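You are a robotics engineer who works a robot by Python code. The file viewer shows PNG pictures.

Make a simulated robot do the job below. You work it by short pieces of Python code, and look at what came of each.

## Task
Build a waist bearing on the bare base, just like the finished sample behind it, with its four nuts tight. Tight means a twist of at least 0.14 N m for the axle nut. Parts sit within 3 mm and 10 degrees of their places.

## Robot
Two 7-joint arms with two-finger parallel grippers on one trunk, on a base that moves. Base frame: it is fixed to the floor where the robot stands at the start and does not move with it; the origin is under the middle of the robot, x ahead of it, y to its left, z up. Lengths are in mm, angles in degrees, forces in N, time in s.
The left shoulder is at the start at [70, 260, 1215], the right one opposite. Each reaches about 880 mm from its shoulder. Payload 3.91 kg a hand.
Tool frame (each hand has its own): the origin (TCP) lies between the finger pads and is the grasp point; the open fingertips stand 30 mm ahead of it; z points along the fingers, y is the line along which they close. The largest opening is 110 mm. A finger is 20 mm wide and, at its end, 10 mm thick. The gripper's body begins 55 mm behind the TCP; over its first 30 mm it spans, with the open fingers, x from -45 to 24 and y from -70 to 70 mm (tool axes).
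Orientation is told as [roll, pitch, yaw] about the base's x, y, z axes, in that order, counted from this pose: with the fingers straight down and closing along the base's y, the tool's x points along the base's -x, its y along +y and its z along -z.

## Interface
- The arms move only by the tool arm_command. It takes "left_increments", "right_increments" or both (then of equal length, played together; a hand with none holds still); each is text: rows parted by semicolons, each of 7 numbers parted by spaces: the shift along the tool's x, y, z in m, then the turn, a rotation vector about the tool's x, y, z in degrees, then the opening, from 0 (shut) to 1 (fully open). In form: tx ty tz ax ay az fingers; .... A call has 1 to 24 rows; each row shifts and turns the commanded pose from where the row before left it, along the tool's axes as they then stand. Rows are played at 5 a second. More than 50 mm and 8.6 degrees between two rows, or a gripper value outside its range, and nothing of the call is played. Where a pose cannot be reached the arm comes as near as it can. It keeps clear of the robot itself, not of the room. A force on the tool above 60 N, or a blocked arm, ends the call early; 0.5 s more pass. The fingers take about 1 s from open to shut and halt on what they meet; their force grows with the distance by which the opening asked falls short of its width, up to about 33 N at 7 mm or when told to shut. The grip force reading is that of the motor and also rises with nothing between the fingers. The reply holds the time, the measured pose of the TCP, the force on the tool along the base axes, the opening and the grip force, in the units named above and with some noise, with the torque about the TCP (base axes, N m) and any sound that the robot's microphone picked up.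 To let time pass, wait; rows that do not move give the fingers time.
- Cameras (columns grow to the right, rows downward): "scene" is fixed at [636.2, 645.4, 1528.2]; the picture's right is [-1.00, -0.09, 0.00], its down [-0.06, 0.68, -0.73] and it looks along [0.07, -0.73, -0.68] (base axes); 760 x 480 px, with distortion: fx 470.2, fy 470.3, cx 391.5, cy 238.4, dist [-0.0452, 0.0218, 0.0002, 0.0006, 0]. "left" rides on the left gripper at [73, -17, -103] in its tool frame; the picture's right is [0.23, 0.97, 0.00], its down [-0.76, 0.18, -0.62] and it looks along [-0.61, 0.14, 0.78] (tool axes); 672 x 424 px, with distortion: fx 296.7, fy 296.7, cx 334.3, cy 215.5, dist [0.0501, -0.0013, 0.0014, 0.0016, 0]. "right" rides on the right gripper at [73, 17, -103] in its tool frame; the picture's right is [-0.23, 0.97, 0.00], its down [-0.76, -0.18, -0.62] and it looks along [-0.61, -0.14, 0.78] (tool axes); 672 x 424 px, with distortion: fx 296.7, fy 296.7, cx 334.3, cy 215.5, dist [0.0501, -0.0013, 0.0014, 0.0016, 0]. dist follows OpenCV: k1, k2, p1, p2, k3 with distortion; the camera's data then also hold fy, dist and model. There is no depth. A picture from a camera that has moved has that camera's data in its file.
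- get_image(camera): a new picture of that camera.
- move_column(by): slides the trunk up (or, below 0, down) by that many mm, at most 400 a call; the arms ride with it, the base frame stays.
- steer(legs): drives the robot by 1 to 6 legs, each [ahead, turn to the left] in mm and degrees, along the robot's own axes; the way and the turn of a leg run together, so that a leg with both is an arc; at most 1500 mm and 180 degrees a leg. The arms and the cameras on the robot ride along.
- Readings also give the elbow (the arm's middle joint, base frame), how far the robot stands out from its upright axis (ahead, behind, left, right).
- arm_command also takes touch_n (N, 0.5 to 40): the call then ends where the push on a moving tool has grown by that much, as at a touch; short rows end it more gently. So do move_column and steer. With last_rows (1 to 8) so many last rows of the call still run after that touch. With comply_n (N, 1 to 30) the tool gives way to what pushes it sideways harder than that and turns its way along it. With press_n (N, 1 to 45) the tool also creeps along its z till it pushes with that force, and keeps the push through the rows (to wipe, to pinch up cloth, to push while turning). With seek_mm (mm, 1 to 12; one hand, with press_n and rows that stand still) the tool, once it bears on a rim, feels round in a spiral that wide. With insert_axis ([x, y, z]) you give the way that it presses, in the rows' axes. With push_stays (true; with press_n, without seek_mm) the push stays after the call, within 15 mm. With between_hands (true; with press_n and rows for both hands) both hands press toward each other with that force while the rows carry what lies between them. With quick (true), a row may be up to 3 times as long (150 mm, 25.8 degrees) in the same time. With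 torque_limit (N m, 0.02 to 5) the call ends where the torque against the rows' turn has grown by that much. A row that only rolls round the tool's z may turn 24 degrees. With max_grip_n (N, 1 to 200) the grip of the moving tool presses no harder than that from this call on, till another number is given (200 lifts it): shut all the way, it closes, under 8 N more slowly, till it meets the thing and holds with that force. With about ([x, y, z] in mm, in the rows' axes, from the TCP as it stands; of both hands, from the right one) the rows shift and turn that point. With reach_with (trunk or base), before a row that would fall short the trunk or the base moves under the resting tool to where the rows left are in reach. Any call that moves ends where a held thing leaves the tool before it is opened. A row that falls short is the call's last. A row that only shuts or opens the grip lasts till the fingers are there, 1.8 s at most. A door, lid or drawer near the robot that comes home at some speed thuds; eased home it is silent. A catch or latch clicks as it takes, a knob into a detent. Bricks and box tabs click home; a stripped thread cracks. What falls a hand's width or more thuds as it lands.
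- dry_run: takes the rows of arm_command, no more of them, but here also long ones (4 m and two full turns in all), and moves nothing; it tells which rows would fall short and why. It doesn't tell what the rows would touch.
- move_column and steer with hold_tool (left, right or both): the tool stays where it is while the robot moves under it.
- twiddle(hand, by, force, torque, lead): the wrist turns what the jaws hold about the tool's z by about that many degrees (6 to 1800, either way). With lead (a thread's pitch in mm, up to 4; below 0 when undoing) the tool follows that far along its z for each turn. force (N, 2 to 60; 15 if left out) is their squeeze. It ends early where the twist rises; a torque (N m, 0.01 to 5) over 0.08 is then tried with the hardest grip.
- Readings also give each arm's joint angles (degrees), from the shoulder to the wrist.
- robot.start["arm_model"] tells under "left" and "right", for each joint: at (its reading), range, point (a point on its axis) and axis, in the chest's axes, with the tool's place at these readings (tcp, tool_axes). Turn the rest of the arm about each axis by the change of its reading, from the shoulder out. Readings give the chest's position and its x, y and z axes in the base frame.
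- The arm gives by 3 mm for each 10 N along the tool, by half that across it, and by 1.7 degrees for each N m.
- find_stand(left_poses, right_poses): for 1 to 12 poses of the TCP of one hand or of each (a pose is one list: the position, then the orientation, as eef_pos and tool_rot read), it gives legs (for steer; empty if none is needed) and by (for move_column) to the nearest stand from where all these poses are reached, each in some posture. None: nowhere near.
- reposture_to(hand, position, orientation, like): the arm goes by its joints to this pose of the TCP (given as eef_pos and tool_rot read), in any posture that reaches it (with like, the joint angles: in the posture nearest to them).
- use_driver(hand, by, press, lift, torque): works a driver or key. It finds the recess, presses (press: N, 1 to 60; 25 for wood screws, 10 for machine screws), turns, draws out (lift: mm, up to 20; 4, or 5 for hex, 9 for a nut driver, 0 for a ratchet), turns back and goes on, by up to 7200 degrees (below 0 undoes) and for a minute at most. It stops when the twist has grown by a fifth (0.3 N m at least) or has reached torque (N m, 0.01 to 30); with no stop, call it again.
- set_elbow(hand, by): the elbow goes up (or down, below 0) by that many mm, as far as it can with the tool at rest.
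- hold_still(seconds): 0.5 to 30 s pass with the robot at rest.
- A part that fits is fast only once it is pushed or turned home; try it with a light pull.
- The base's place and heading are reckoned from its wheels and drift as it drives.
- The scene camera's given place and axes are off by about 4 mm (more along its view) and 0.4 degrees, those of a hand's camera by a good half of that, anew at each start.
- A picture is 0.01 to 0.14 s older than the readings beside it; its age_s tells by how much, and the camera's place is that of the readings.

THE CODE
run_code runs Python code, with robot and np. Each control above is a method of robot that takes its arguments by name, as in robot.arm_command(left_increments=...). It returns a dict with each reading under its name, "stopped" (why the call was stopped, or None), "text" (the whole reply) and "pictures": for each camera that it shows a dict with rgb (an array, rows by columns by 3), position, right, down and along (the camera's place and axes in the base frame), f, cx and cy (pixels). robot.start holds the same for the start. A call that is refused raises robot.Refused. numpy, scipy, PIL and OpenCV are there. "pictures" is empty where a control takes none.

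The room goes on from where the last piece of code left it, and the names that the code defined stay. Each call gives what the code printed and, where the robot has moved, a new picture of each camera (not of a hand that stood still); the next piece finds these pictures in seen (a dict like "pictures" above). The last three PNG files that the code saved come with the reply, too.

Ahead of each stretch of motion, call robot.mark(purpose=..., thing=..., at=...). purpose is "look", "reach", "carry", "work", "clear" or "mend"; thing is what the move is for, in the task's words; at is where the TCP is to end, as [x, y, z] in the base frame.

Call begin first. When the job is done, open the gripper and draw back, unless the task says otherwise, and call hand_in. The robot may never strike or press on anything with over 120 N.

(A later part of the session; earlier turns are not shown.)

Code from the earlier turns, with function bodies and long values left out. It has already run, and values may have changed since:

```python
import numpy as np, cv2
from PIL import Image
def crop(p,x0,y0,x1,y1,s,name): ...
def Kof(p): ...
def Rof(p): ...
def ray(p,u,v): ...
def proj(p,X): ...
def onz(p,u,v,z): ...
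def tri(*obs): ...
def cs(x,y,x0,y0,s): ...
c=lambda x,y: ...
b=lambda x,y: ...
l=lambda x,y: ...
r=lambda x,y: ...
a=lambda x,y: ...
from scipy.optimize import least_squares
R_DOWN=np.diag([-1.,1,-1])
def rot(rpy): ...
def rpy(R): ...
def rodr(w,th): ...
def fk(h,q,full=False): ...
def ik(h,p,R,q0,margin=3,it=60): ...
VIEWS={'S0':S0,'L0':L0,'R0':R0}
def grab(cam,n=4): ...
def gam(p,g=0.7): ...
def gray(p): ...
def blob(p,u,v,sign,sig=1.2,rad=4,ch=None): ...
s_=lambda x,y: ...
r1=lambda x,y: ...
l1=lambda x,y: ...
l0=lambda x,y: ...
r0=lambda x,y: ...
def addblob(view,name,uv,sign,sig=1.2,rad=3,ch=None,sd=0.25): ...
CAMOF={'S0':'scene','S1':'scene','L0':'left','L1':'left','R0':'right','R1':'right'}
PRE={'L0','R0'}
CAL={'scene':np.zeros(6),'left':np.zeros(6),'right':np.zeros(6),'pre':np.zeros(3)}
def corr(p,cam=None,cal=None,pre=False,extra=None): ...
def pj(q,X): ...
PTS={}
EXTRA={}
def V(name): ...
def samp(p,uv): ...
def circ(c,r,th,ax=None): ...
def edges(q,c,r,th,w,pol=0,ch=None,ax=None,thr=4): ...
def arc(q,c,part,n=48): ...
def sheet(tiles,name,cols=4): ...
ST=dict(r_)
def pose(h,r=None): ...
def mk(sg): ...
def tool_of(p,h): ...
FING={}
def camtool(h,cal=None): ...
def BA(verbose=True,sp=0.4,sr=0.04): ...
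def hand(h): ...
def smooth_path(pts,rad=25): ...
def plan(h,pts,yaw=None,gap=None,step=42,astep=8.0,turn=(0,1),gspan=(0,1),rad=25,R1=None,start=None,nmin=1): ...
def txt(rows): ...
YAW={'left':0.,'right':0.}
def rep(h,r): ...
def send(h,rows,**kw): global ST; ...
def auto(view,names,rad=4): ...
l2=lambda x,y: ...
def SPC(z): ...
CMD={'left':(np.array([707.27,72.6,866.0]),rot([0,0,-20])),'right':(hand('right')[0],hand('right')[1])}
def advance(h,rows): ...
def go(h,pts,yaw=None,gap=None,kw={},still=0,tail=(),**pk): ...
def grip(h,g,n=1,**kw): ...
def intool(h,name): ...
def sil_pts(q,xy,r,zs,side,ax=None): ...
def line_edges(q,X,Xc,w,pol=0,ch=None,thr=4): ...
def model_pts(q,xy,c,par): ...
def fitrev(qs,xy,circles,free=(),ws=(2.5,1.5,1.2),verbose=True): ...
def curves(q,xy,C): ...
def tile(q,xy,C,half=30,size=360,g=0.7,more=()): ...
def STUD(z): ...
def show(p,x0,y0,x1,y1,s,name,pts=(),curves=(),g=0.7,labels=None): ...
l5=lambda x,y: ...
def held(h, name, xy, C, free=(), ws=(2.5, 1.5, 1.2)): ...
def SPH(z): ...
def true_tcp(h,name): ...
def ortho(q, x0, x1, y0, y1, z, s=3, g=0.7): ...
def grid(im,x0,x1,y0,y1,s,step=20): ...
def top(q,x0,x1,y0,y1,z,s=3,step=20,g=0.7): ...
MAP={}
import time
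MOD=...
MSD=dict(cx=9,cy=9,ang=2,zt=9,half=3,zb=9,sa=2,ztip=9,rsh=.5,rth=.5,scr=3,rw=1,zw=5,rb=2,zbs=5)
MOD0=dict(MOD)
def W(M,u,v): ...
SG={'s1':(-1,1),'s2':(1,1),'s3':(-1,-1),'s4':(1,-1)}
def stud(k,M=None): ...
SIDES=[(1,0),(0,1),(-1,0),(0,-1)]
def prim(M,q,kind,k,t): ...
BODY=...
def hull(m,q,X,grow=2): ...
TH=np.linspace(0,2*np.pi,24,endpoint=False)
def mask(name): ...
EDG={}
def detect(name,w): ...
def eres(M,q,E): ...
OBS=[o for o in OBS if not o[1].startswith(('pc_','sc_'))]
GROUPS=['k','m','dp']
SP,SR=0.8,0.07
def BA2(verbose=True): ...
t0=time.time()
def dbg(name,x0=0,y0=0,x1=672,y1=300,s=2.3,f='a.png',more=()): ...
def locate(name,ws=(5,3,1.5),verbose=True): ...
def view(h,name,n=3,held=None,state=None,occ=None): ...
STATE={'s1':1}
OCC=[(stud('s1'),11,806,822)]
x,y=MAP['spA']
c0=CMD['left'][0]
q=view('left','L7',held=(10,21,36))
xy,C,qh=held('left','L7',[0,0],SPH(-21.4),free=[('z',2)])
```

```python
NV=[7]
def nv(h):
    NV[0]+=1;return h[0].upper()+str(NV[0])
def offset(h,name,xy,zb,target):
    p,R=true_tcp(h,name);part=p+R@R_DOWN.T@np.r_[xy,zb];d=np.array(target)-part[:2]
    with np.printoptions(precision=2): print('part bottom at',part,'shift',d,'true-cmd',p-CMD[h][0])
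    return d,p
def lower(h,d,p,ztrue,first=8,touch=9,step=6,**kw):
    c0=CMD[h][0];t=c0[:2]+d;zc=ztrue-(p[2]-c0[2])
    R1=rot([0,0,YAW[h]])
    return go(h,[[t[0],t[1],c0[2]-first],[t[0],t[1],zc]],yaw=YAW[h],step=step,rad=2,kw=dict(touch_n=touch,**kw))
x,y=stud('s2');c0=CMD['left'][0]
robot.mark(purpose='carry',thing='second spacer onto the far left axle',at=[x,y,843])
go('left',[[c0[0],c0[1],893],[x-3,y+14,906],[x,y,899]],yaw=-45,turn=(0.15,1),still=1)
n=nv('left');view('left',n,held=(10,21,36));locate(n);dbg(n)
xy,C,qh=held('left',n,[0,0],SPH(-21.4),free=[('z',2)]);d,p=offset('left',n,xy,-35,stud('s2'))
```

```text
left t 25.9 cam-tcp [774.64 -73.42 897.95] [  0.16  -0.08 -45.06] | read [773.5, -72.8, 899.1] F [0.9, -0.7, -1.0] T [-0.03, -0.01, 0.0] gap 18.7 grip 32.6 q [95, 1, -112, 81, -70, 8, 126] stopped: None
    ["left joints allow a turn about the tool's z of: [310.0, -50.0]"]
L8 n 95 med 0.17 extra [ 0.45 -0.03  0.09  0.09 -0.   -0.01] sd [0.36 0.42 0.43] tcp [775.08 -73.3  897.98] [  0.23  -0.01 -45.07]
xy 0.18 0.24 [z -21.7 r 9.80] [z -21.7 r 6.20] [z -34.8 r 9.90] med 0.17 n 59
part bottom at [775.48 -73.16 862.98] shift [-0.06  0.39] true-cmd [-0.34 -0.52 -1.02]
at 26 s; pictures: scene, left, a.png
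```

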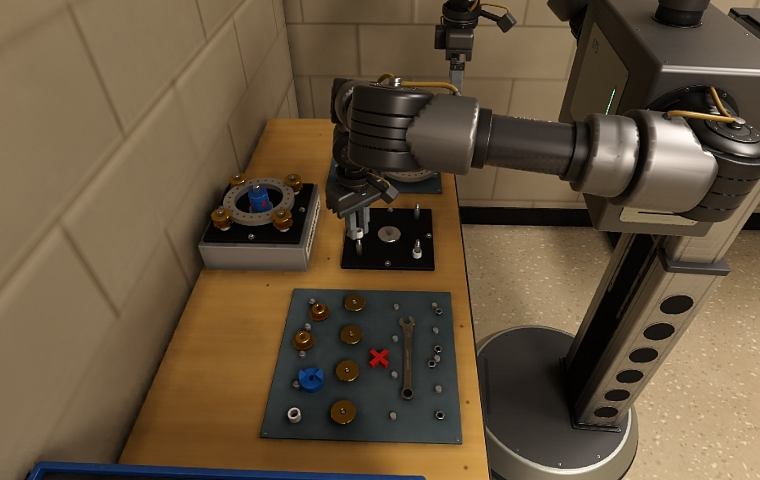

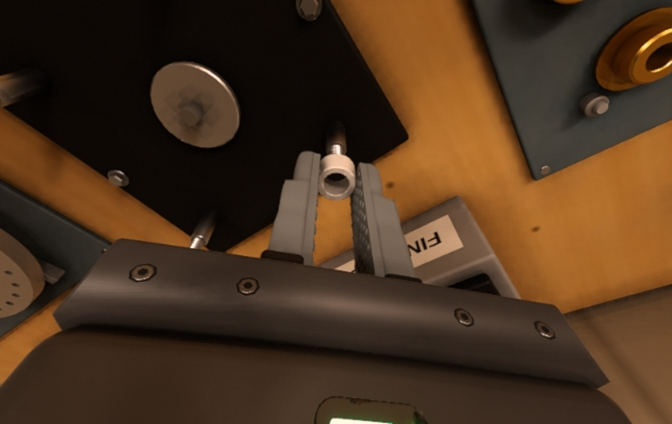

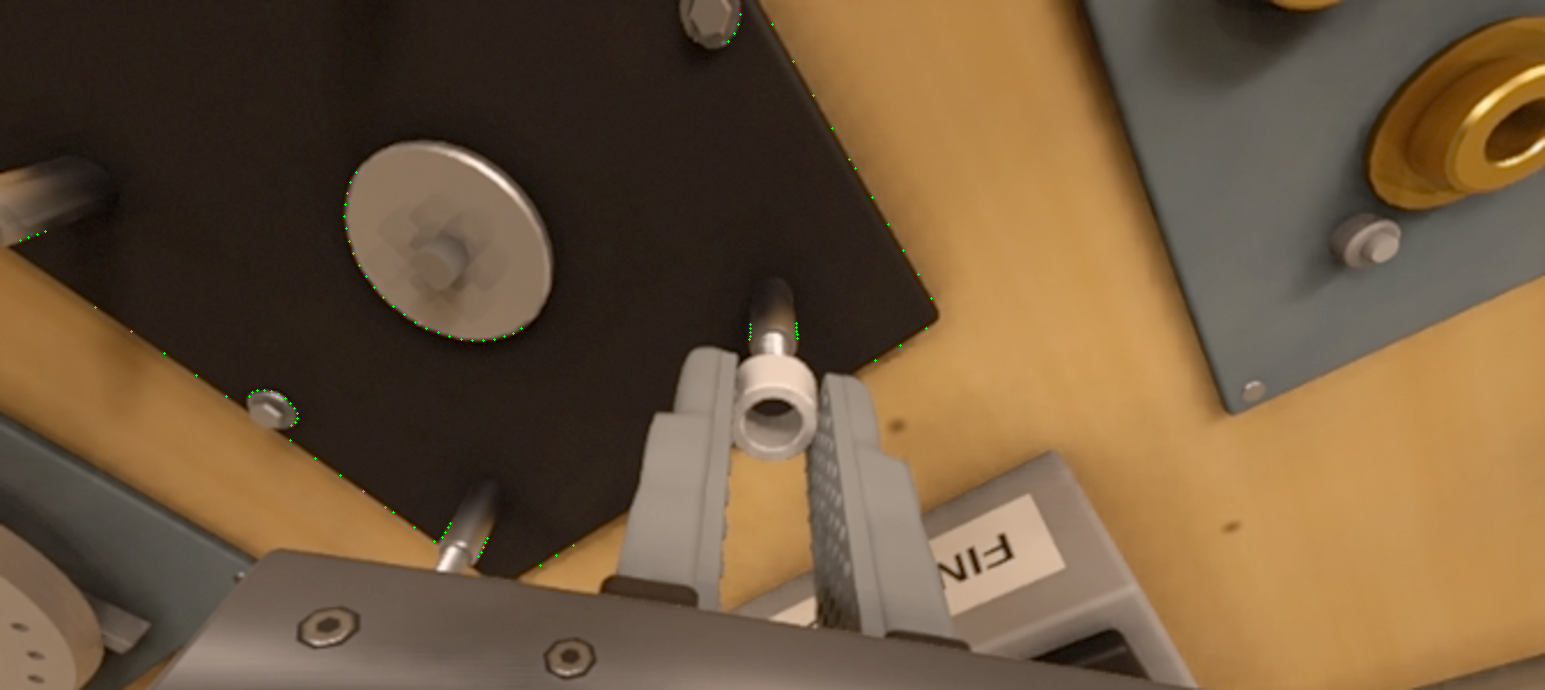

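```python
lower('left',d,p,839,step=8)
n=nv('left');STATE['s2']=2;view('left',n,held=(10,21,36));locate(n);STATE['s2']=1;OCC.append((stud('s2'),11,806,822))
```

```text
left t 28.8 cam-tcp [776.32 -72.62 842.26] [  0.14  -0.17 -44.94] | read [775.4, -71.7, 844.1] F [-0.2, 0.3, 6.9] T [0.01, 0.08, 0.01] gap 18.7 grip 33.1 q [89, 0, -114, 76, -66, 4, 122] stopped: None
    ["left joints allow a turn about the tool's z of: [310.0, -60.0]"]
L9 n 56 med 0.15 extra [-1.   -1.26  1.28  0.63  0.01 -0.09] sd [0.3  0.44 0.45] tcp [775.24 -72.85 843.1 ] [  0.57   0.28 -45.02]
at 29 s; pictures: scene, left
```

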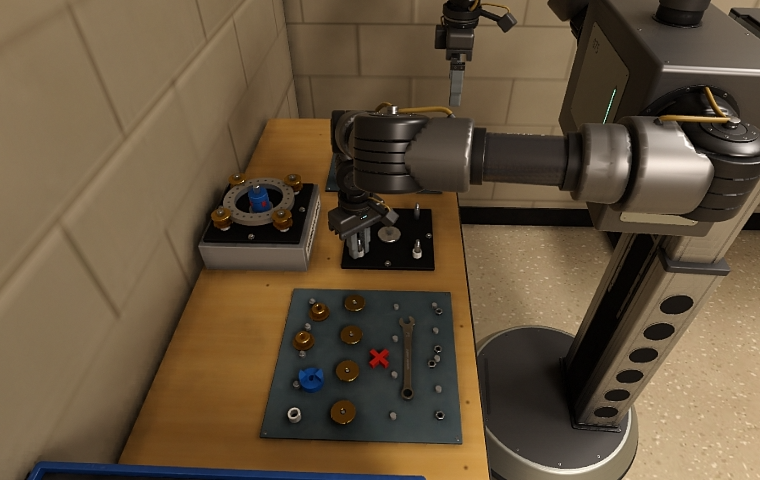

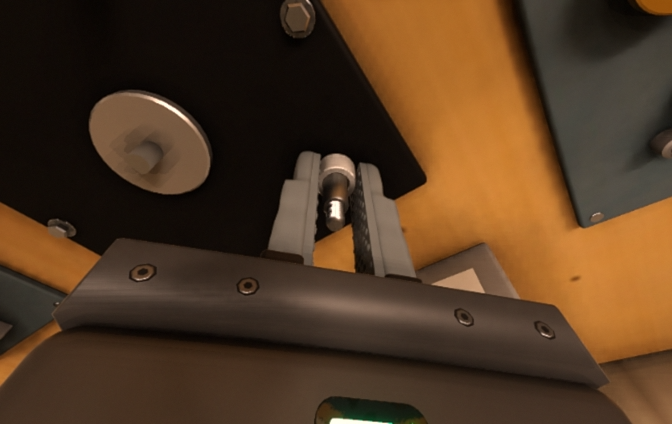

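```python
print('table end',onz(V('L0'),445,53,799),onz(V('L0'),372,272,799),onz(V('L1'),441,250,799),onz(V('L7'),620,200,799))
for z in (950,1000,1050,1100): print(z,onz(V('S0'),425,477,z),onz(V('S0'),40,462,z),onz(V('L0'),480,207,z),onz(V('L1'),540,282,z))
```

```text
table end [510.8 395.5 799. ] [929.6 430.9 799. ] [1071.4  439.2  799. ] [789.9 415.3 799. ]
950 [616.1 431.7 950. ] [1082.8  462.8  950. ] [630.3 450.  950. ] [967.1 488.9 950. ]
1000 [ 617.8  450.  1000. ] [1044.3  478.5 1000. ] [ 600.4  412.2 1000. ] [ 919.1  424.4 1000. ]
1050 [ 619.5  468.4 1050. ] [1005.8  494.2 1050. ] [ 570.5  374.3 1050. ] [ 871.2  359.8 1050. ]
1100 [ 621.2  486.8 1100. ] [ 967.3  509.9 1100. ] [ 540.6  336.4 1100. ] [ 823.3  295.3 1100. ]
at 29 s; pictures: none, as the robot has not moved
```

```python
robot.mark(purpose='clear',thing='second spacer',at=[775,-73,895])
grip('left',36)
x,y=MAP['spB'];c0=CMD['left'][0]
robot.mark(purpose='reach',thing='third spacer',at=[x,y,839])
go('left',[[c0[0],c0[1],905],[x,y,893],[x,y,839]],yaw=-45,turn=(0.15,0.85),rad=28,still=1,tail=[0])
n=nv('left');view('left',n,held=(10,21,36))
xy,C,qh=held('left',n,[0,0],SPH(-21.4),free=[('z',2)]);sheet([tile(qh,xy,C,36,600)],'a.png')
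x,y=MAP['spR']
rows,_,_=plan('right',[[x-10,y+30,1000],[x,y,945]],-75,36,start=CMD['right']);print(robot.dry_run(right_increments=txt(rows))['text'])
Image.fromarray(top(V('R1'),580,940,-700,-280,815,2.6)).save('b.png')
```

```text
left t 30.4 cam-tcp [776.56 -73.2  843.34] [  0.21  -0.14 -44.94] | read [775.5, -73.0, 842.6] F [-0.4, 0.0, -0.3] T [0.0, 0.0, 0.02] gap 35.5 grip 0.1 q [89, 0, -114, 77, -66, 4, 123] stopped: None
    ["left joints allow a turn about the tool's z of: [310.0, -60.0]"]
left t 34.9 cam-tcp [826.13 303.35 839.84] [  0.1   -0.09 -45.27] | read [828.4, 303.7, 839.6] F [-0.5, -1.5, -0.6] T [-0.03, 0.0, 0.0] gap 18.8 grip 33.2 q [92, 38, -124, 71, -60, 12, 81] stopped: None
    ["left joints allow a turn about the tool's z of: [260.0, -100.0]"]
xy -1.01 0.12 [z -21.7 r 9.80] [z -21.7 r 6.20] [z -34.8 r 9.90] med 0.14 n 71
every row is in reach
at 35 s; pictures: scene, left, a.png, b.png
```

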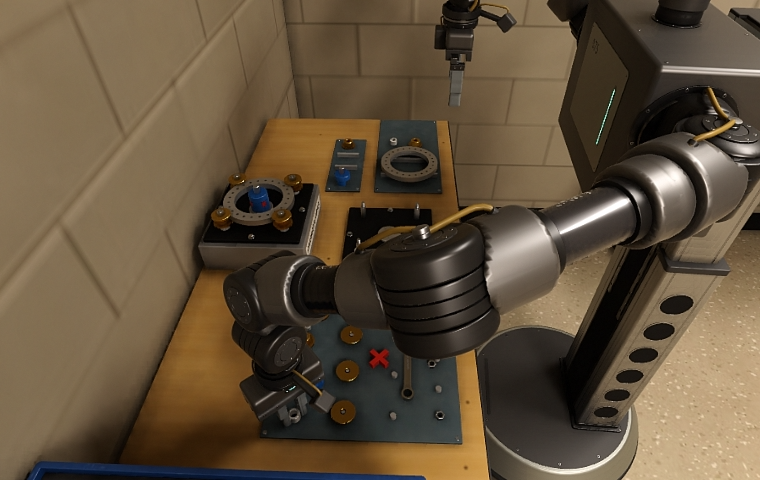

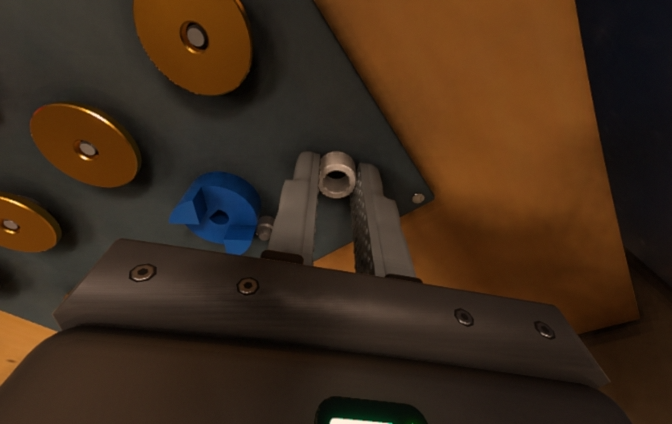

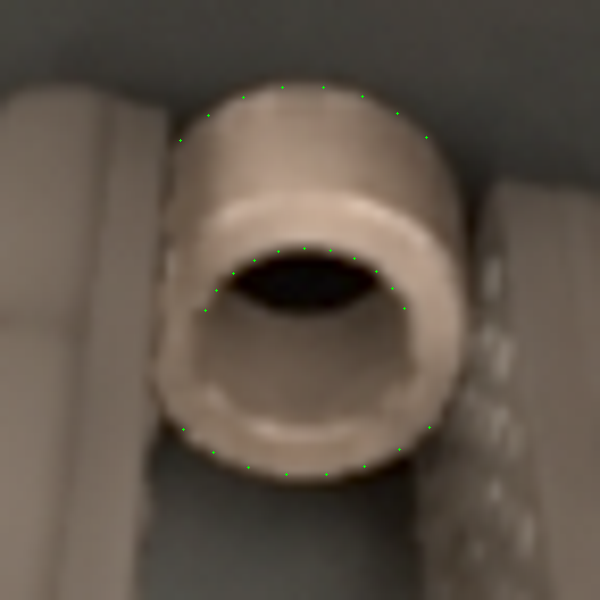

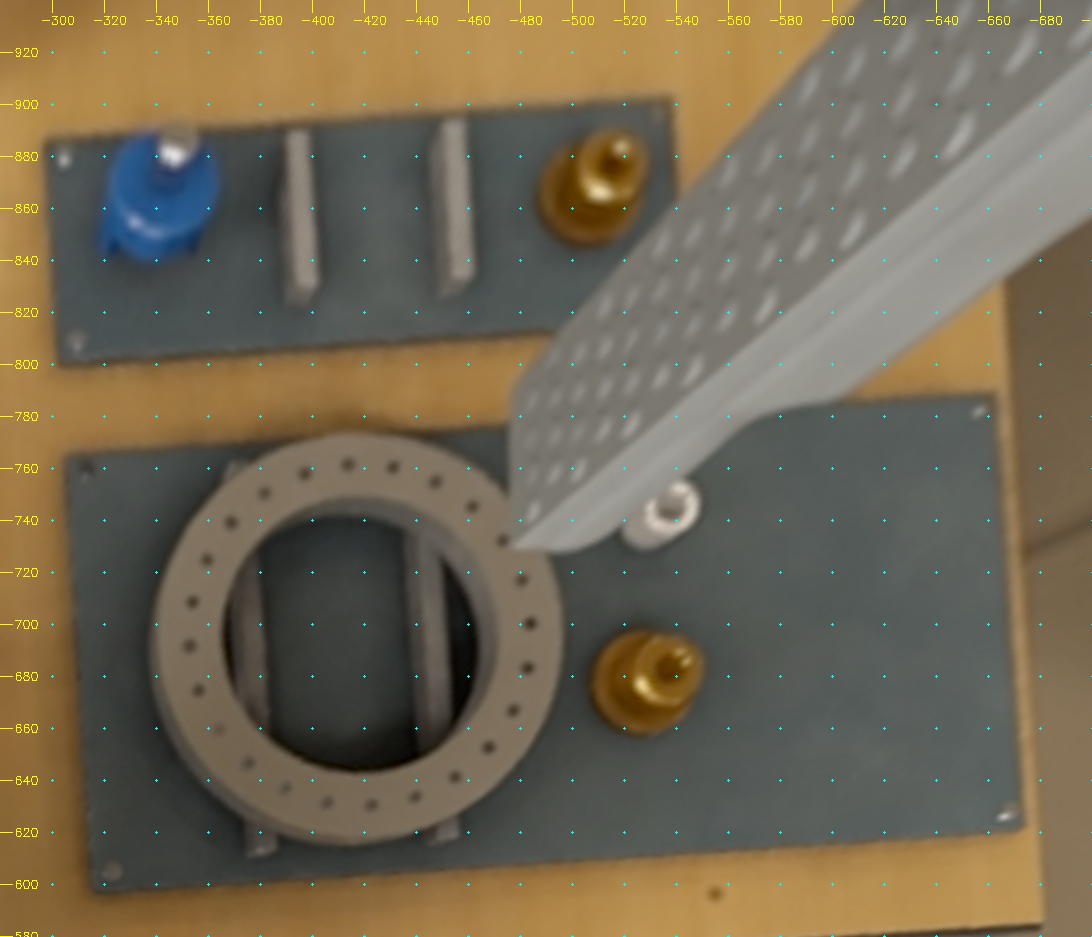

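```python
x,y=MAP['spR']
robot.mark(purpose='reach',thing='fourth spacer',at=[x,y,839])
go('right',[[x-8,y+25,950]],yaw=-72,gap=36,still=1)
n=nv('right');q=view('right',n);print(n)
nm=sorted(PTS);nm=[k for k in nm if not k.startswith(('pc','sc'))];uv=pj(q,[PTS[k] for k in nm])
show(q,0,0,672,300,2.3,'a.png',pts=uv,labels=nm,curves=curves(q,MAP['spR'],SPC(818)))
```

```text
right t 37.8 cam-tcp [ 735.08 -513.38  951.32] [  0.04   0.21 -72.14] | read [735.0, -512.2, 947.8] F [0.0, 0.3, -0.6] T [0.0, -0.04, -0.01] gap 35.4 grip 0.1 q [111, 51, -126, 104, -68, 8, -147] stopped: None
    ["right joints allow a turn about the tool's z of: [320.0, -30.0]"]
R11
at 38 s; pictures: scene, right, a.png
```

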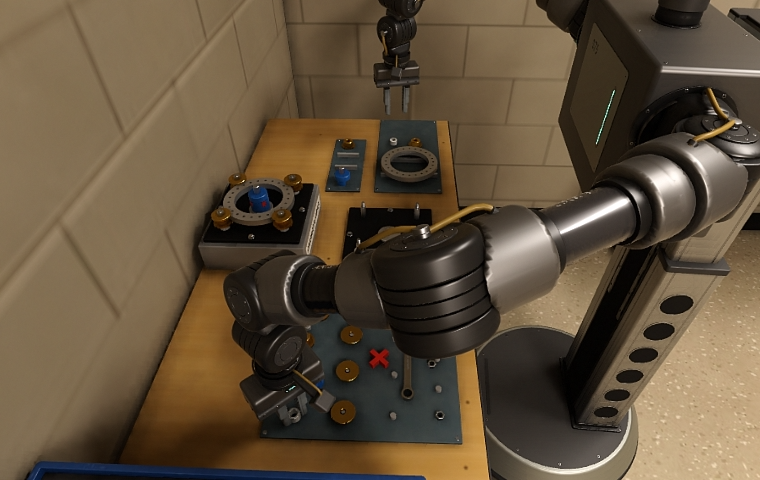

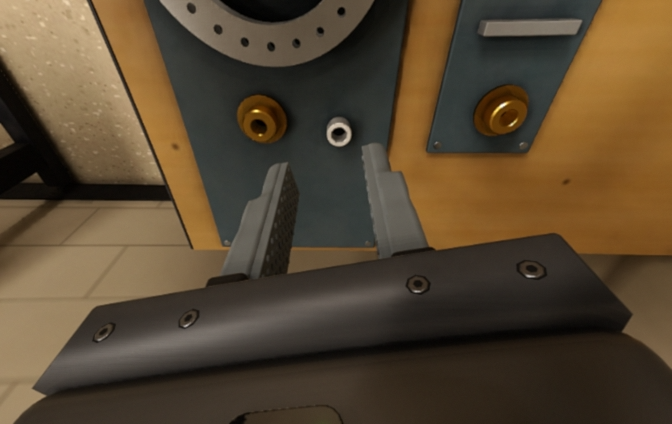

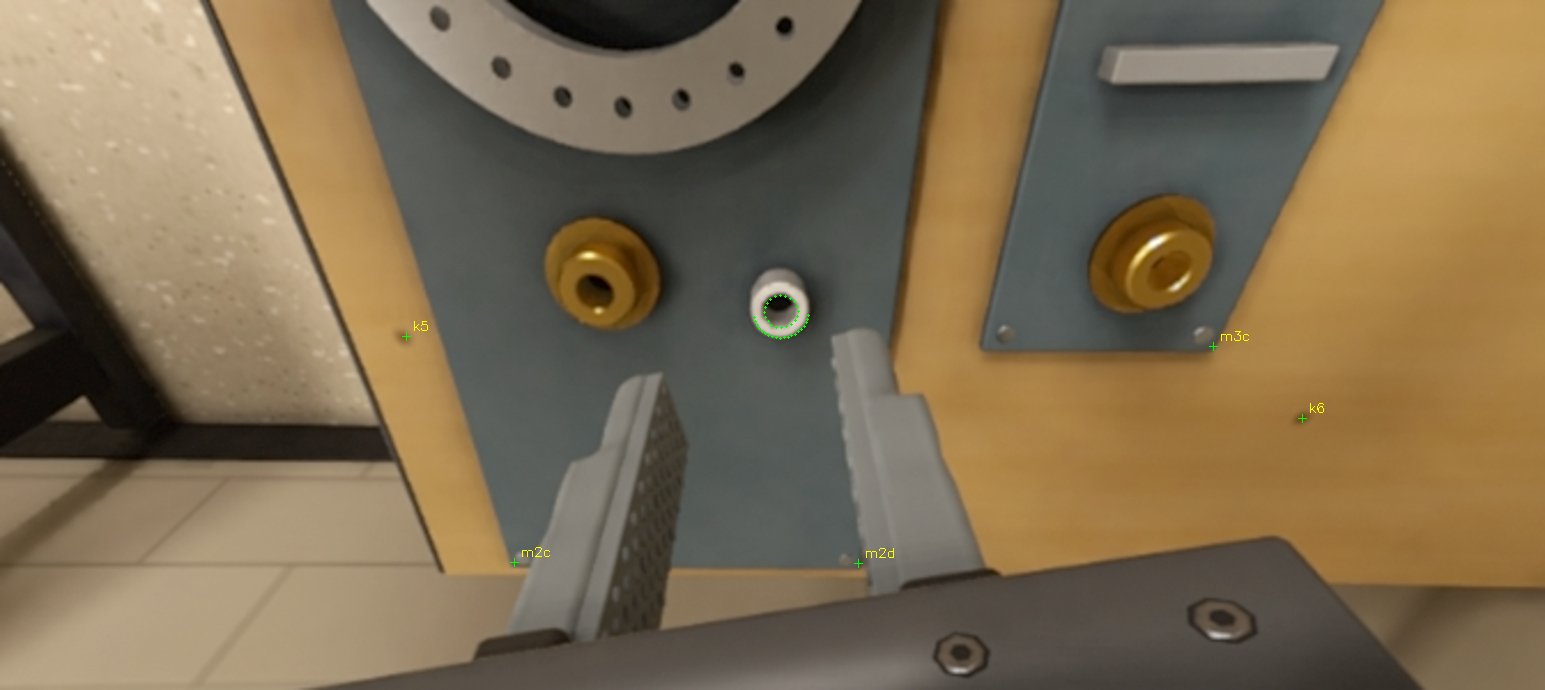

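```python
auto('R11',['k5','k6'])
for k,uv in {'m2c':l2(512,566),'m2d':l2(860,569),'m3c':l2(1214,351)}.items(): OBS.append(('R11',k,*uv,0.9))
auto('L8',['k1','k2']);auto('L9',['k2'])
for v in ('L8','L9'): detect(v,2)
BA2()
xy,C=fitrev([V('R11'),V('R1'),V('S0')],MAP['spR'],SPC(817.5),free=[('dz',0)])
xy,C=fitrev([V('R11')],xy,SPC(817.8),free=[])
p,R=true_tcp('right','R11');e=p-CMD['right'][0];print(p,e)
t=np.r_[xy,839.5]-e
go('right',[[t[0],t[1],885],t],yaw=-72,step=30,still=1,tail=[0])
n=nv('right');view('right',n,held=(10,21,36))
xy,C,qh=held('right',n,[0,0],SPH(-21.4),free=[('z',2)]);sheet([tile(qh,xy,C,36,600)],'a.png')
```

```text
scene [ 0.2  -2.13 -0.79 -0.21  0.02  0.12]
left [-0.52 -2.82 -3.18 -0.    0.05 -0.18]
right [ 2.5  -1.9   1.5   0.01 -0.15 -0.11]
pre [-1.27 -0.45 -0.21]
{'cx': 716.84, 'cy': -139.34, 'ang': 3.82, 'zt': 805.81, 'half': 99.58, 'zb': 799.6, 'sa': 62.61, 'ztip': 852.62, 'rsh': 6.18, 'rth': 4.13, 'scr': 89.98, 'rw': 6.86, 'zw': 808.44, 'rb': 25.8, 'zbs': 813.16} {'k': 797.96, 'm': 802.96, 'dp': 817.56}
L0 pts 10 0.30 edges 125 0.14 [-0.71 -0.49  0.28 -0.03 -0.01 -0.04]
L1 pts 9 0.21 edges 48 0.14 [ 0.36 -0.07  1.39 -0.04 -0.05  0.03]
L2 pts 9 0.41 edges 174 0.14 [-0.44 -0.72 -0.29 -0.01 -0.   -0.04]
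L3 pts 3 0.20 edges 47 0.11 [-0.56 -0.19  0.7   0.01  0.04  0.04]
L4 pts 2 0.19 edges 32 0.12 [ 0.03  0.7  -0.11 -0.02  0.01  0.04]
L5 pts 3 0.68 edges 117 0.07 [ 1.2   0.16  0.67 -0.02 -0.03  0.03]
L6 pts 0 0.00 edges 68 0.07 [ 0.05  0.   -0.81  0.01  0.   -0.02]
L8 pts 2 0.06 edges 95 0.13 [ 0.22  0.27  0.04  0.01 -0.01  0.02]
L9 pts 1 0.11 edges 56 0.15 [-1.23  0.18  0.26  0.08 -0.03 -0.05]
R0 pts 4 0.36 edges 140 0.21 [ 0.7   0.48  0.19 -0.   -0.05  0.01]
R1 pts 13 0.56 edges 210 0.22 [-0.88  0.3  -0.31  0.01  0.04 -0.01]
R11 pts 5 0.49 edges 0 0.00 [ 0.19  0.74 -2.32  0.02 -0.02 -0.01]
S0 pts 22 0.22 edges 209 0.14 None
xy 743.88 -535.44 [z 818.5 r 10.00] [z 818.5 r 6.00] med 0.14 n 279
xy 743.98 -535.75 [z 817.8 r 10.00] [z 817.8 r 6.00] med 0.07 n 98
[ 735.3 -512.6  949. ] [-0.9 -0.9 -1. ]
right t 40.1 cam-tcp [ 744.25 -534.37  840.65] [ -0.12   0.15 -72.12] | read [743.3, -534.2, 840.3] F [0.2, -0.9, 0.5] T [0.02, 0.01, 0.01] gap 18.6 grip 33.6 q [97, 49, -129, 93, -56, 3, -154] stopped: None
    ["right joints allow a turn about the tool's z of: [330.0, -20.0]"]
xy 1.06 -0.20 [z -21.7 r 9.80] [z -21.7 r 6.20] [z -34.9 r 9.90] med 0.14 n 67
at 40 s; pictures: scene, right, a.png
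```

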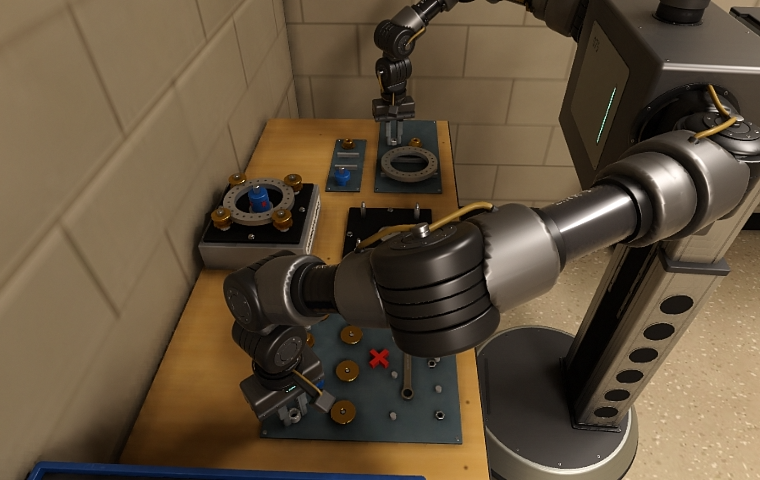

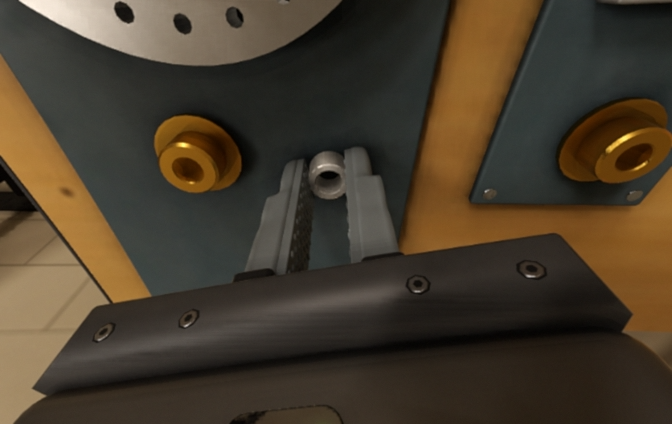

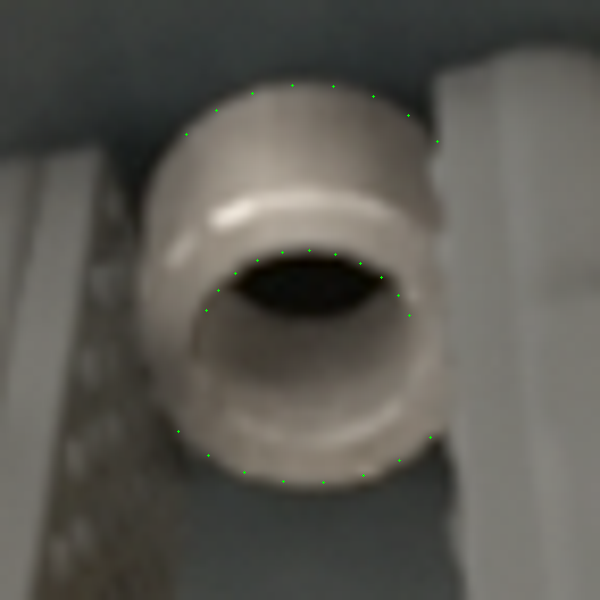

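```python
x,y=stud('s3');c0=CMD['right'][0]
robot.mark(purpose='carry',thing='fourth spacer onto the near right axle',at=[x,y,843])
go('right',[[c0[0],c0[1],895],[x+3,y-14,908],[x,y+1,900]],yaw=-72,turn=(0.15,1),still=1)
n=nv('right');view('right',n,held=(10,21,36));locate(n);dbg(n)
xy,C,qh=held('right',n,[1,0],SPH(-21.9),free=[('z',2)]);d,p=offset('right',n,xy,-35.5,stud('s3'))
```

```text
right t 43.4 cam-tcp [ 657.76 -204.26  900.45] [ -0.07   0.13 -72.04] | read [657.7, -203.3, 899.1] F [0.0, 0.2, -0.3] T [0.02, -0.01, -0.04] gap 18.6 grip 33.0 q [99, 12, -114, 117, -66, -2, -95] stopped: None
    ["right joints allow a turn about the tool's z of: [270.0, -80.0]"]
R13 n 98 med 0.12 extra [ 0.78  0.85 -1.48 -0.17  0.15 -0.04] sd [0.47 0.49 0.35] tcp [ 658.22 -203.71  899.18] [ -0.26   0.02 -72.09]
xy 1.12 -0.31 [z -22.2 r 9.80] [z -22.2 r 6.20] [z -35.3 r 9.90] med 0.16 n 52
part bottom at [ 658.11 -204.91  863.68] shift [ 0.43 -1.08] true-cmd [-0.32  1.28 -0.82]
at 43 s; pictures: scene, right, a.png
```

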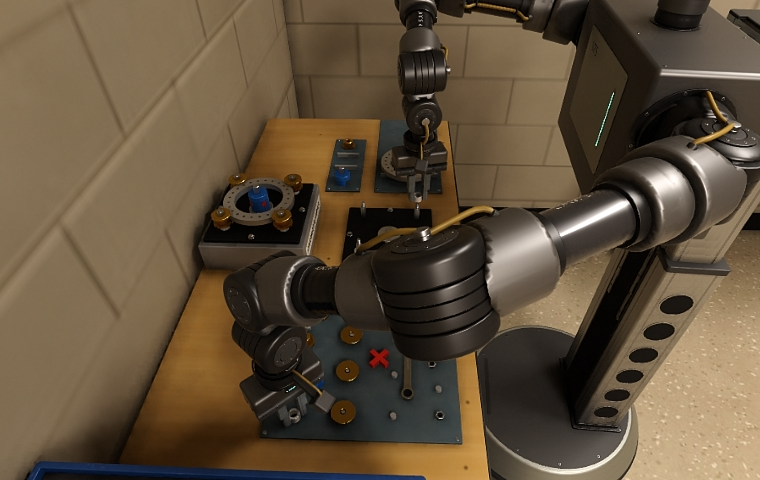

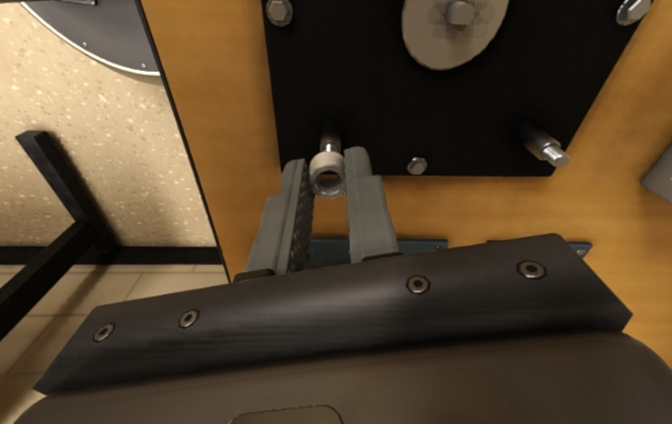

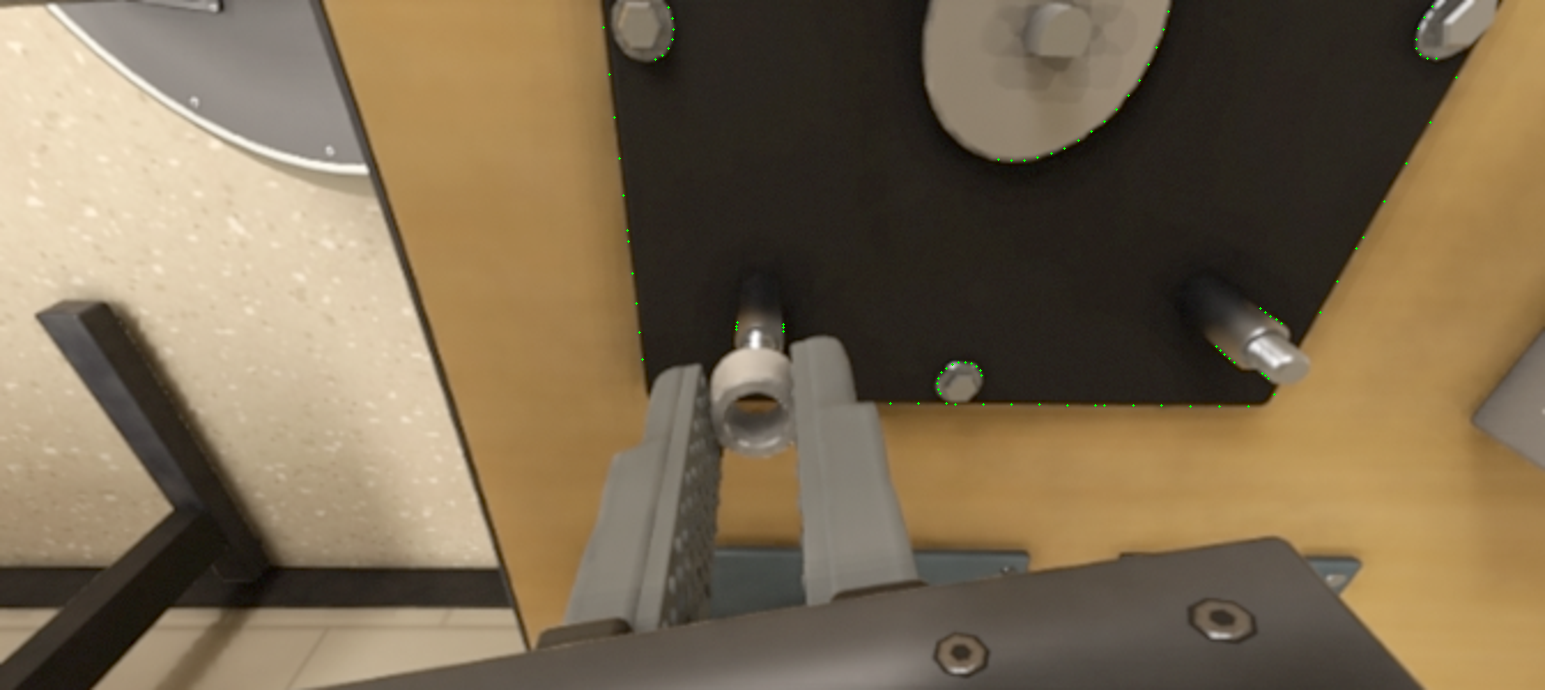

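```python
lower('right',d,p,839.5,step=8)
n=nv('right');STATE['s3']=2;view('right',n,held=(10,21,36));p,R=locate(n);STATE['s3']=1;OCC.append((stud('s3'),11,806,822))
xy,C,qh=held('right',n,[0,0],[dict(z=MOD['ztip']-p[2]-0.8,r=4,part=[(110,250)],pol=-1)],free=[])
auto('R12',['k5'],6)
def ROL(z): return [dict(z=z-0.3,r=6.3,part=[(-70,70)],pol=1,n=30),dict(z=z-0.4,r=12,part=[(130,230)],pol=0,n=30),dict(z=z-17,r=19,part=[(-80,80)],pol=-1,ch=[1,0,-1])]
T=[tile(qh,xy,C,36,400)]
for k,xy0,vs in (('rr1',(679.5,-529),['R11','R12','R1']),('rr2',(870,-511),['R11','R12']),('rl1',(828,93),['L1','L8','R1']),('rl2',(844,161),['L1','L2'])):
    qs=[V(v) for v in vs];xy,C=fitrev(qs,xy0,ROL(820),free=[('z',[0,1]),('z',2),('r',0),('r',1),('r',2)],ws=(4,3,2,1.5));MAP[k]=xy;T+=[tile(q,xy,C,50,400) for q in qs]
sheet(T,'a.png')
```

```text
right t 46.9 cam-tcp [ 657.61 -205.3   844.04] [ -0.22   0.1  -72.12] | read [658.9, -205.7, 843.1] F [-0.3, -0.4, -0.1] T [0.03, -0.01, -0.01] gap 18.4 grip 32.6 q [92, 11, -117, 112, -64, -8, -99] stopped: stopped in row 11 (right hand): the force on the tool changed by as much as was asked; the commanded pose now lies on the row's line, as far along as the tool got
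    ["right joints allow a turn about the tool's z of: [270.0, -80.0]", "stopped in row 11 (right hand): the force on the tool changed by as much as was asked; the commanded pose now lies on the row's line, as far along as the tool got"]
R14 n 66 med 0.12 extra [ 1.2   0.09 -0.65  0.05  0.05  0.02] sd [0.39 0.27 0.19] tcp [ 658.74 -205.11  843.32] [ -0.26   0.17 -72.1 ]
xy 0.73 0.28 [z 8.5 r 4.00] med 0.36 n 15
xy 679.98 -532.31 [z 821.2 r 10.90] [z 821.1 r 6.49] [z 807.6 r 20.16] med 0.22 n 155
xy 869.58 -510.17 [z 824.0 r 10.46] [z 823.9 r 6.45] [z 810.7 r 19.73] med 0.16 n 118
xy 829.69 92.83 [z 821.7 r 6.37] [z 821.6 r 5.62] [z 807.6 r 20.16] med 0.21 n 172
xy 844.75 160.82 [z 821.6 r 6.16] [z 821.5 r 5.26] [z 806.4 r 20.14] med 0.08 n 118
at 47 s; pictures: scene, right, a.png
```

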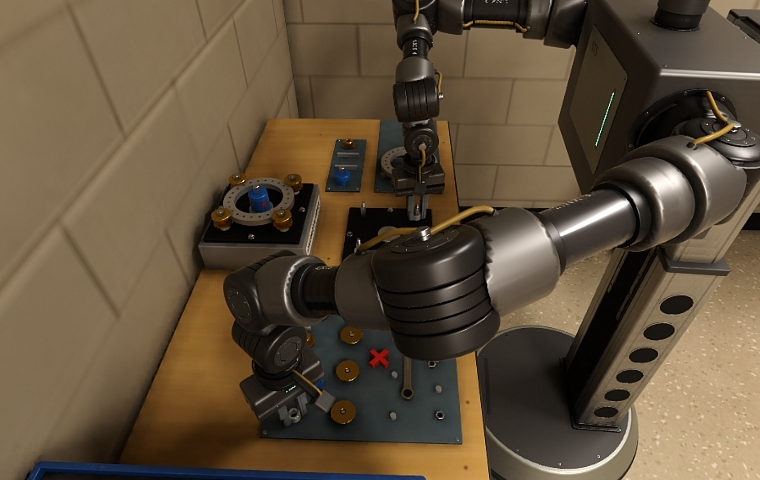

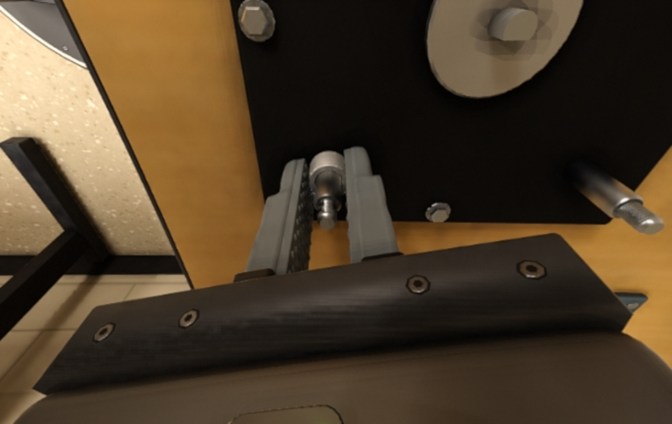

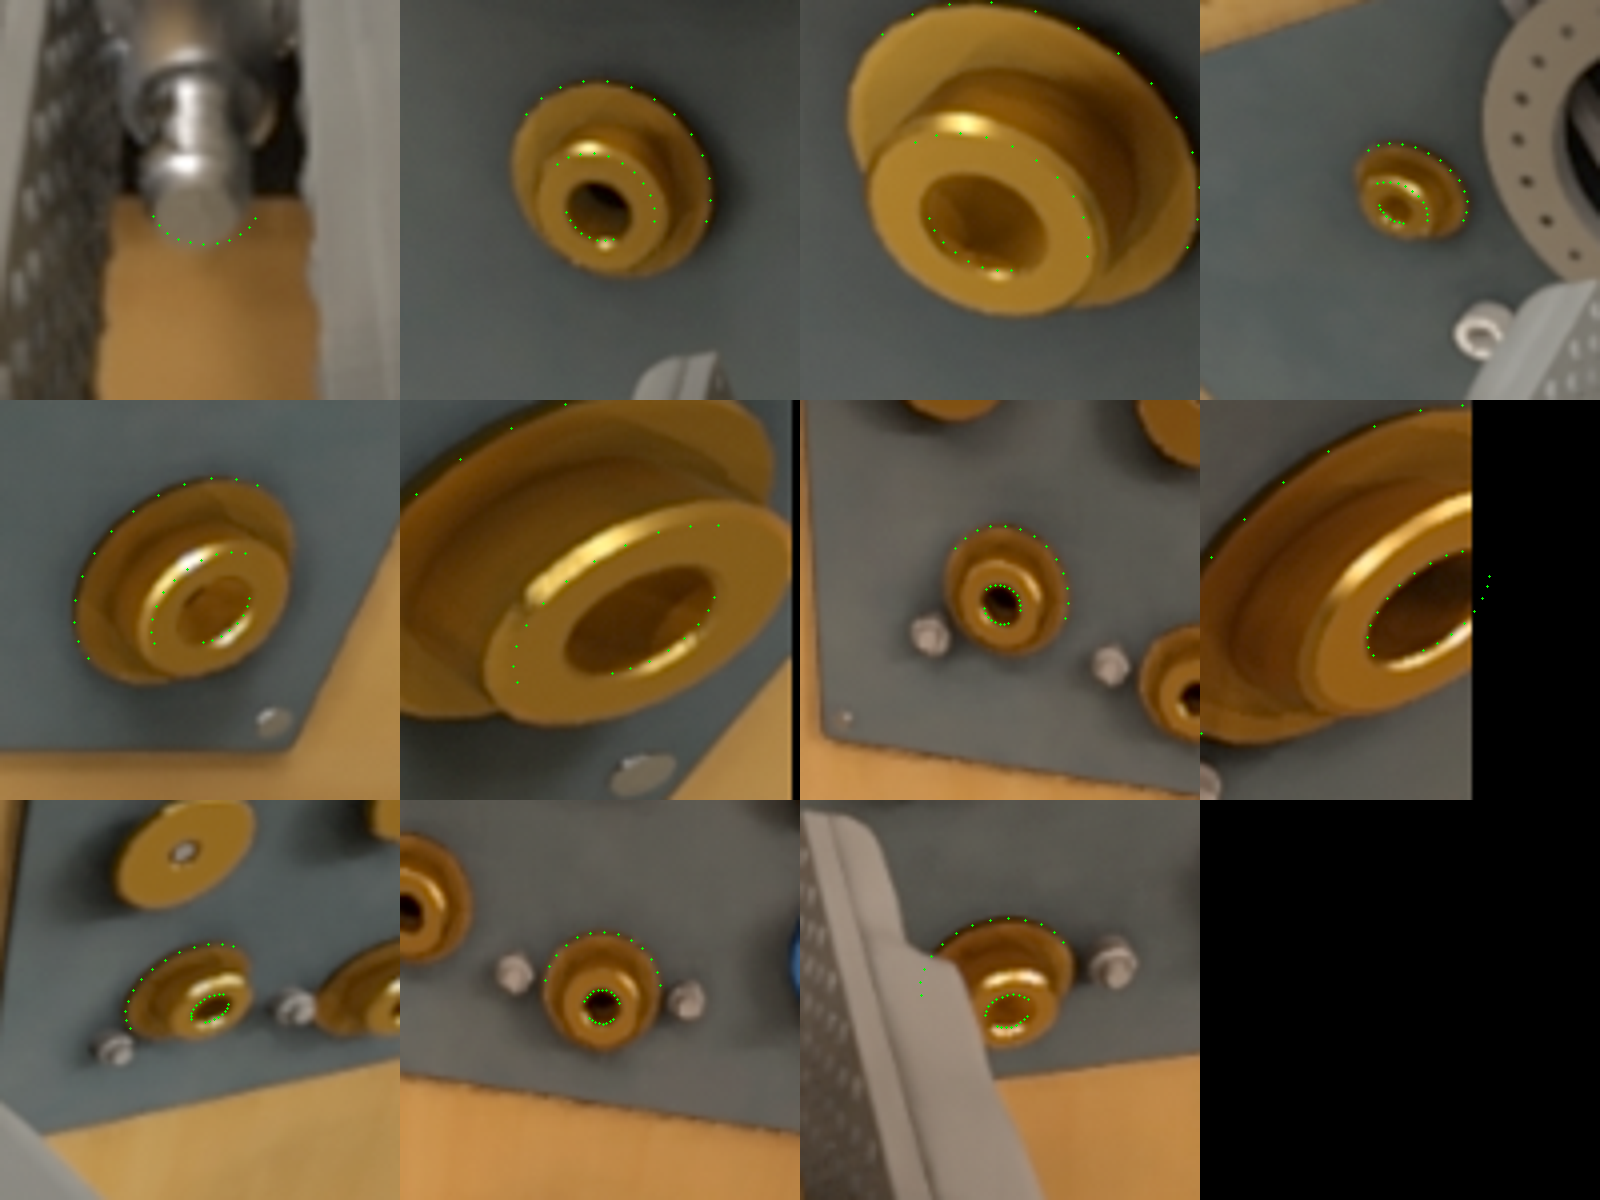

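```python
def ROL(z): return [dict(z=z-0.4,r=6.3,part=[(-60,60)],pol=1,n=30),dict(z=z-0.6,r=11.9,part=[(140,220)],pol=-1,n=40),dict(z=z-14,r=20,part=[(-80,80)],pol=-1,ch=[1,0,-1])]
T=[]
for k,xy0,vs in (('rr1',(680,-531),['R11','R12']),('rr2',(870,-511),['R11','R12']),('rl1',(829.5,93),['L1','L8','R1']),('rl2',(844.5,161),['L1','L2'])):
    qs=[V(v) for v in vs];xy,C=fitrev(qs,xy0,ROL(821),free=[('z',[0,1]),('z',2)],ws=(3,2,1.5));MAP[k]=xy;T+=[tile(q,xy,C,50,400) for q in qs]
sheet(T,'b.png')
def resync(h,name):
    p,R=true_tcp(h,name);CMD[h]=(p,CMD[h][1])
resync('right',n)
robot.mark(purpose='clear',thing='fourth spacer',at=[659,-205,895])
grip('right',40)
x,y=MAP['rr1'];c0=CMD['right'][0]
robot.mark(purpose='reach',thing='first roller',at=[x,y,840.5])
go('right',[[c0[0],c0[1],905],[x,y,893],[x,y,840.5]],yaw=-72,turn=(0.15,0.85),rad=28,still=1,tail=[0])
n=nv('right');view('right',n,held=(20,19,37))
def ROH(z): return [dict(z=z-0.4,r=6.3,part=[(-60,60)],pol=1,n=40),dict(z=z-0.6,r=11.9,part=[(145,215)],pol=-1,n=40),dict(z=z-14,r=20,part=[(-25,25)],pol=-1,ch=[1,0,-1],n=60)]
xy,C,qh=held('right',n,[0,0],ROH(-19.5),free=[('z',2)],ws=(4,2.5,1.5));sheet([tile(qh,xy,C,50,700)],'a.png')
```

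```text
xy 680.43 -531.95 [z 823.3 r 6.30] [z 823.1 r 11.90] [z 808.5 r 20.00] med 0.25 n 124
xy 873.22 -512.18 [z 817.9 r 6.30] [z 817.7 r 11.90] [z 803.9 r 20.00] med 0.17 n 68
xy 829.69 92.72 [z 821.7 r 6.30] [z 821.5 r 11.90] [z 807.4 r 20.00] med 0.19 n 162
xy 844.65 160.76 [z 822.4 r 6.30] [z 822.2 r 11.90] [z 806.3 r 20.00] med 0.10 n 112
right t 47.5 cam-tcp [ 657.04 -205.52  843.98] [ -0.21   0.15 -72.17] | read [657.6, -205.3, 843.2] F [-0.6, 0.4, -0.6] T [0.0, 0.0, 0.06] gap 40.7 grip 0.0 q [92, 11, -117, 112, -64, -8, -99] stopped: None
    ["right joints allow a turn about the tool's z of: [270.0, -80.0]"]
right t 51.7 cam-tcp [ 677.87 -533.17  842.21] [  0.05  -0.09 -71.97] | read [677.5, -533.5, 840.4] F [1.2, -0.7, 1.5] T [0.0, -0.03, -0.01] gap 24.7 grip 33.0 q [97, 58, -124, 108, -61, -5, -150] stopped: None
    ["right joints allow a turn about the tool's z of: [320.0, -20.0]"]
xy 1.57 -0.53 [z -19.9 r 6.30] [z -20.1 r 11.90] [z -35.4 r 20.00] med 0.23 n 38
at 52 s; pictures: scene, right, b.png, a.png
```

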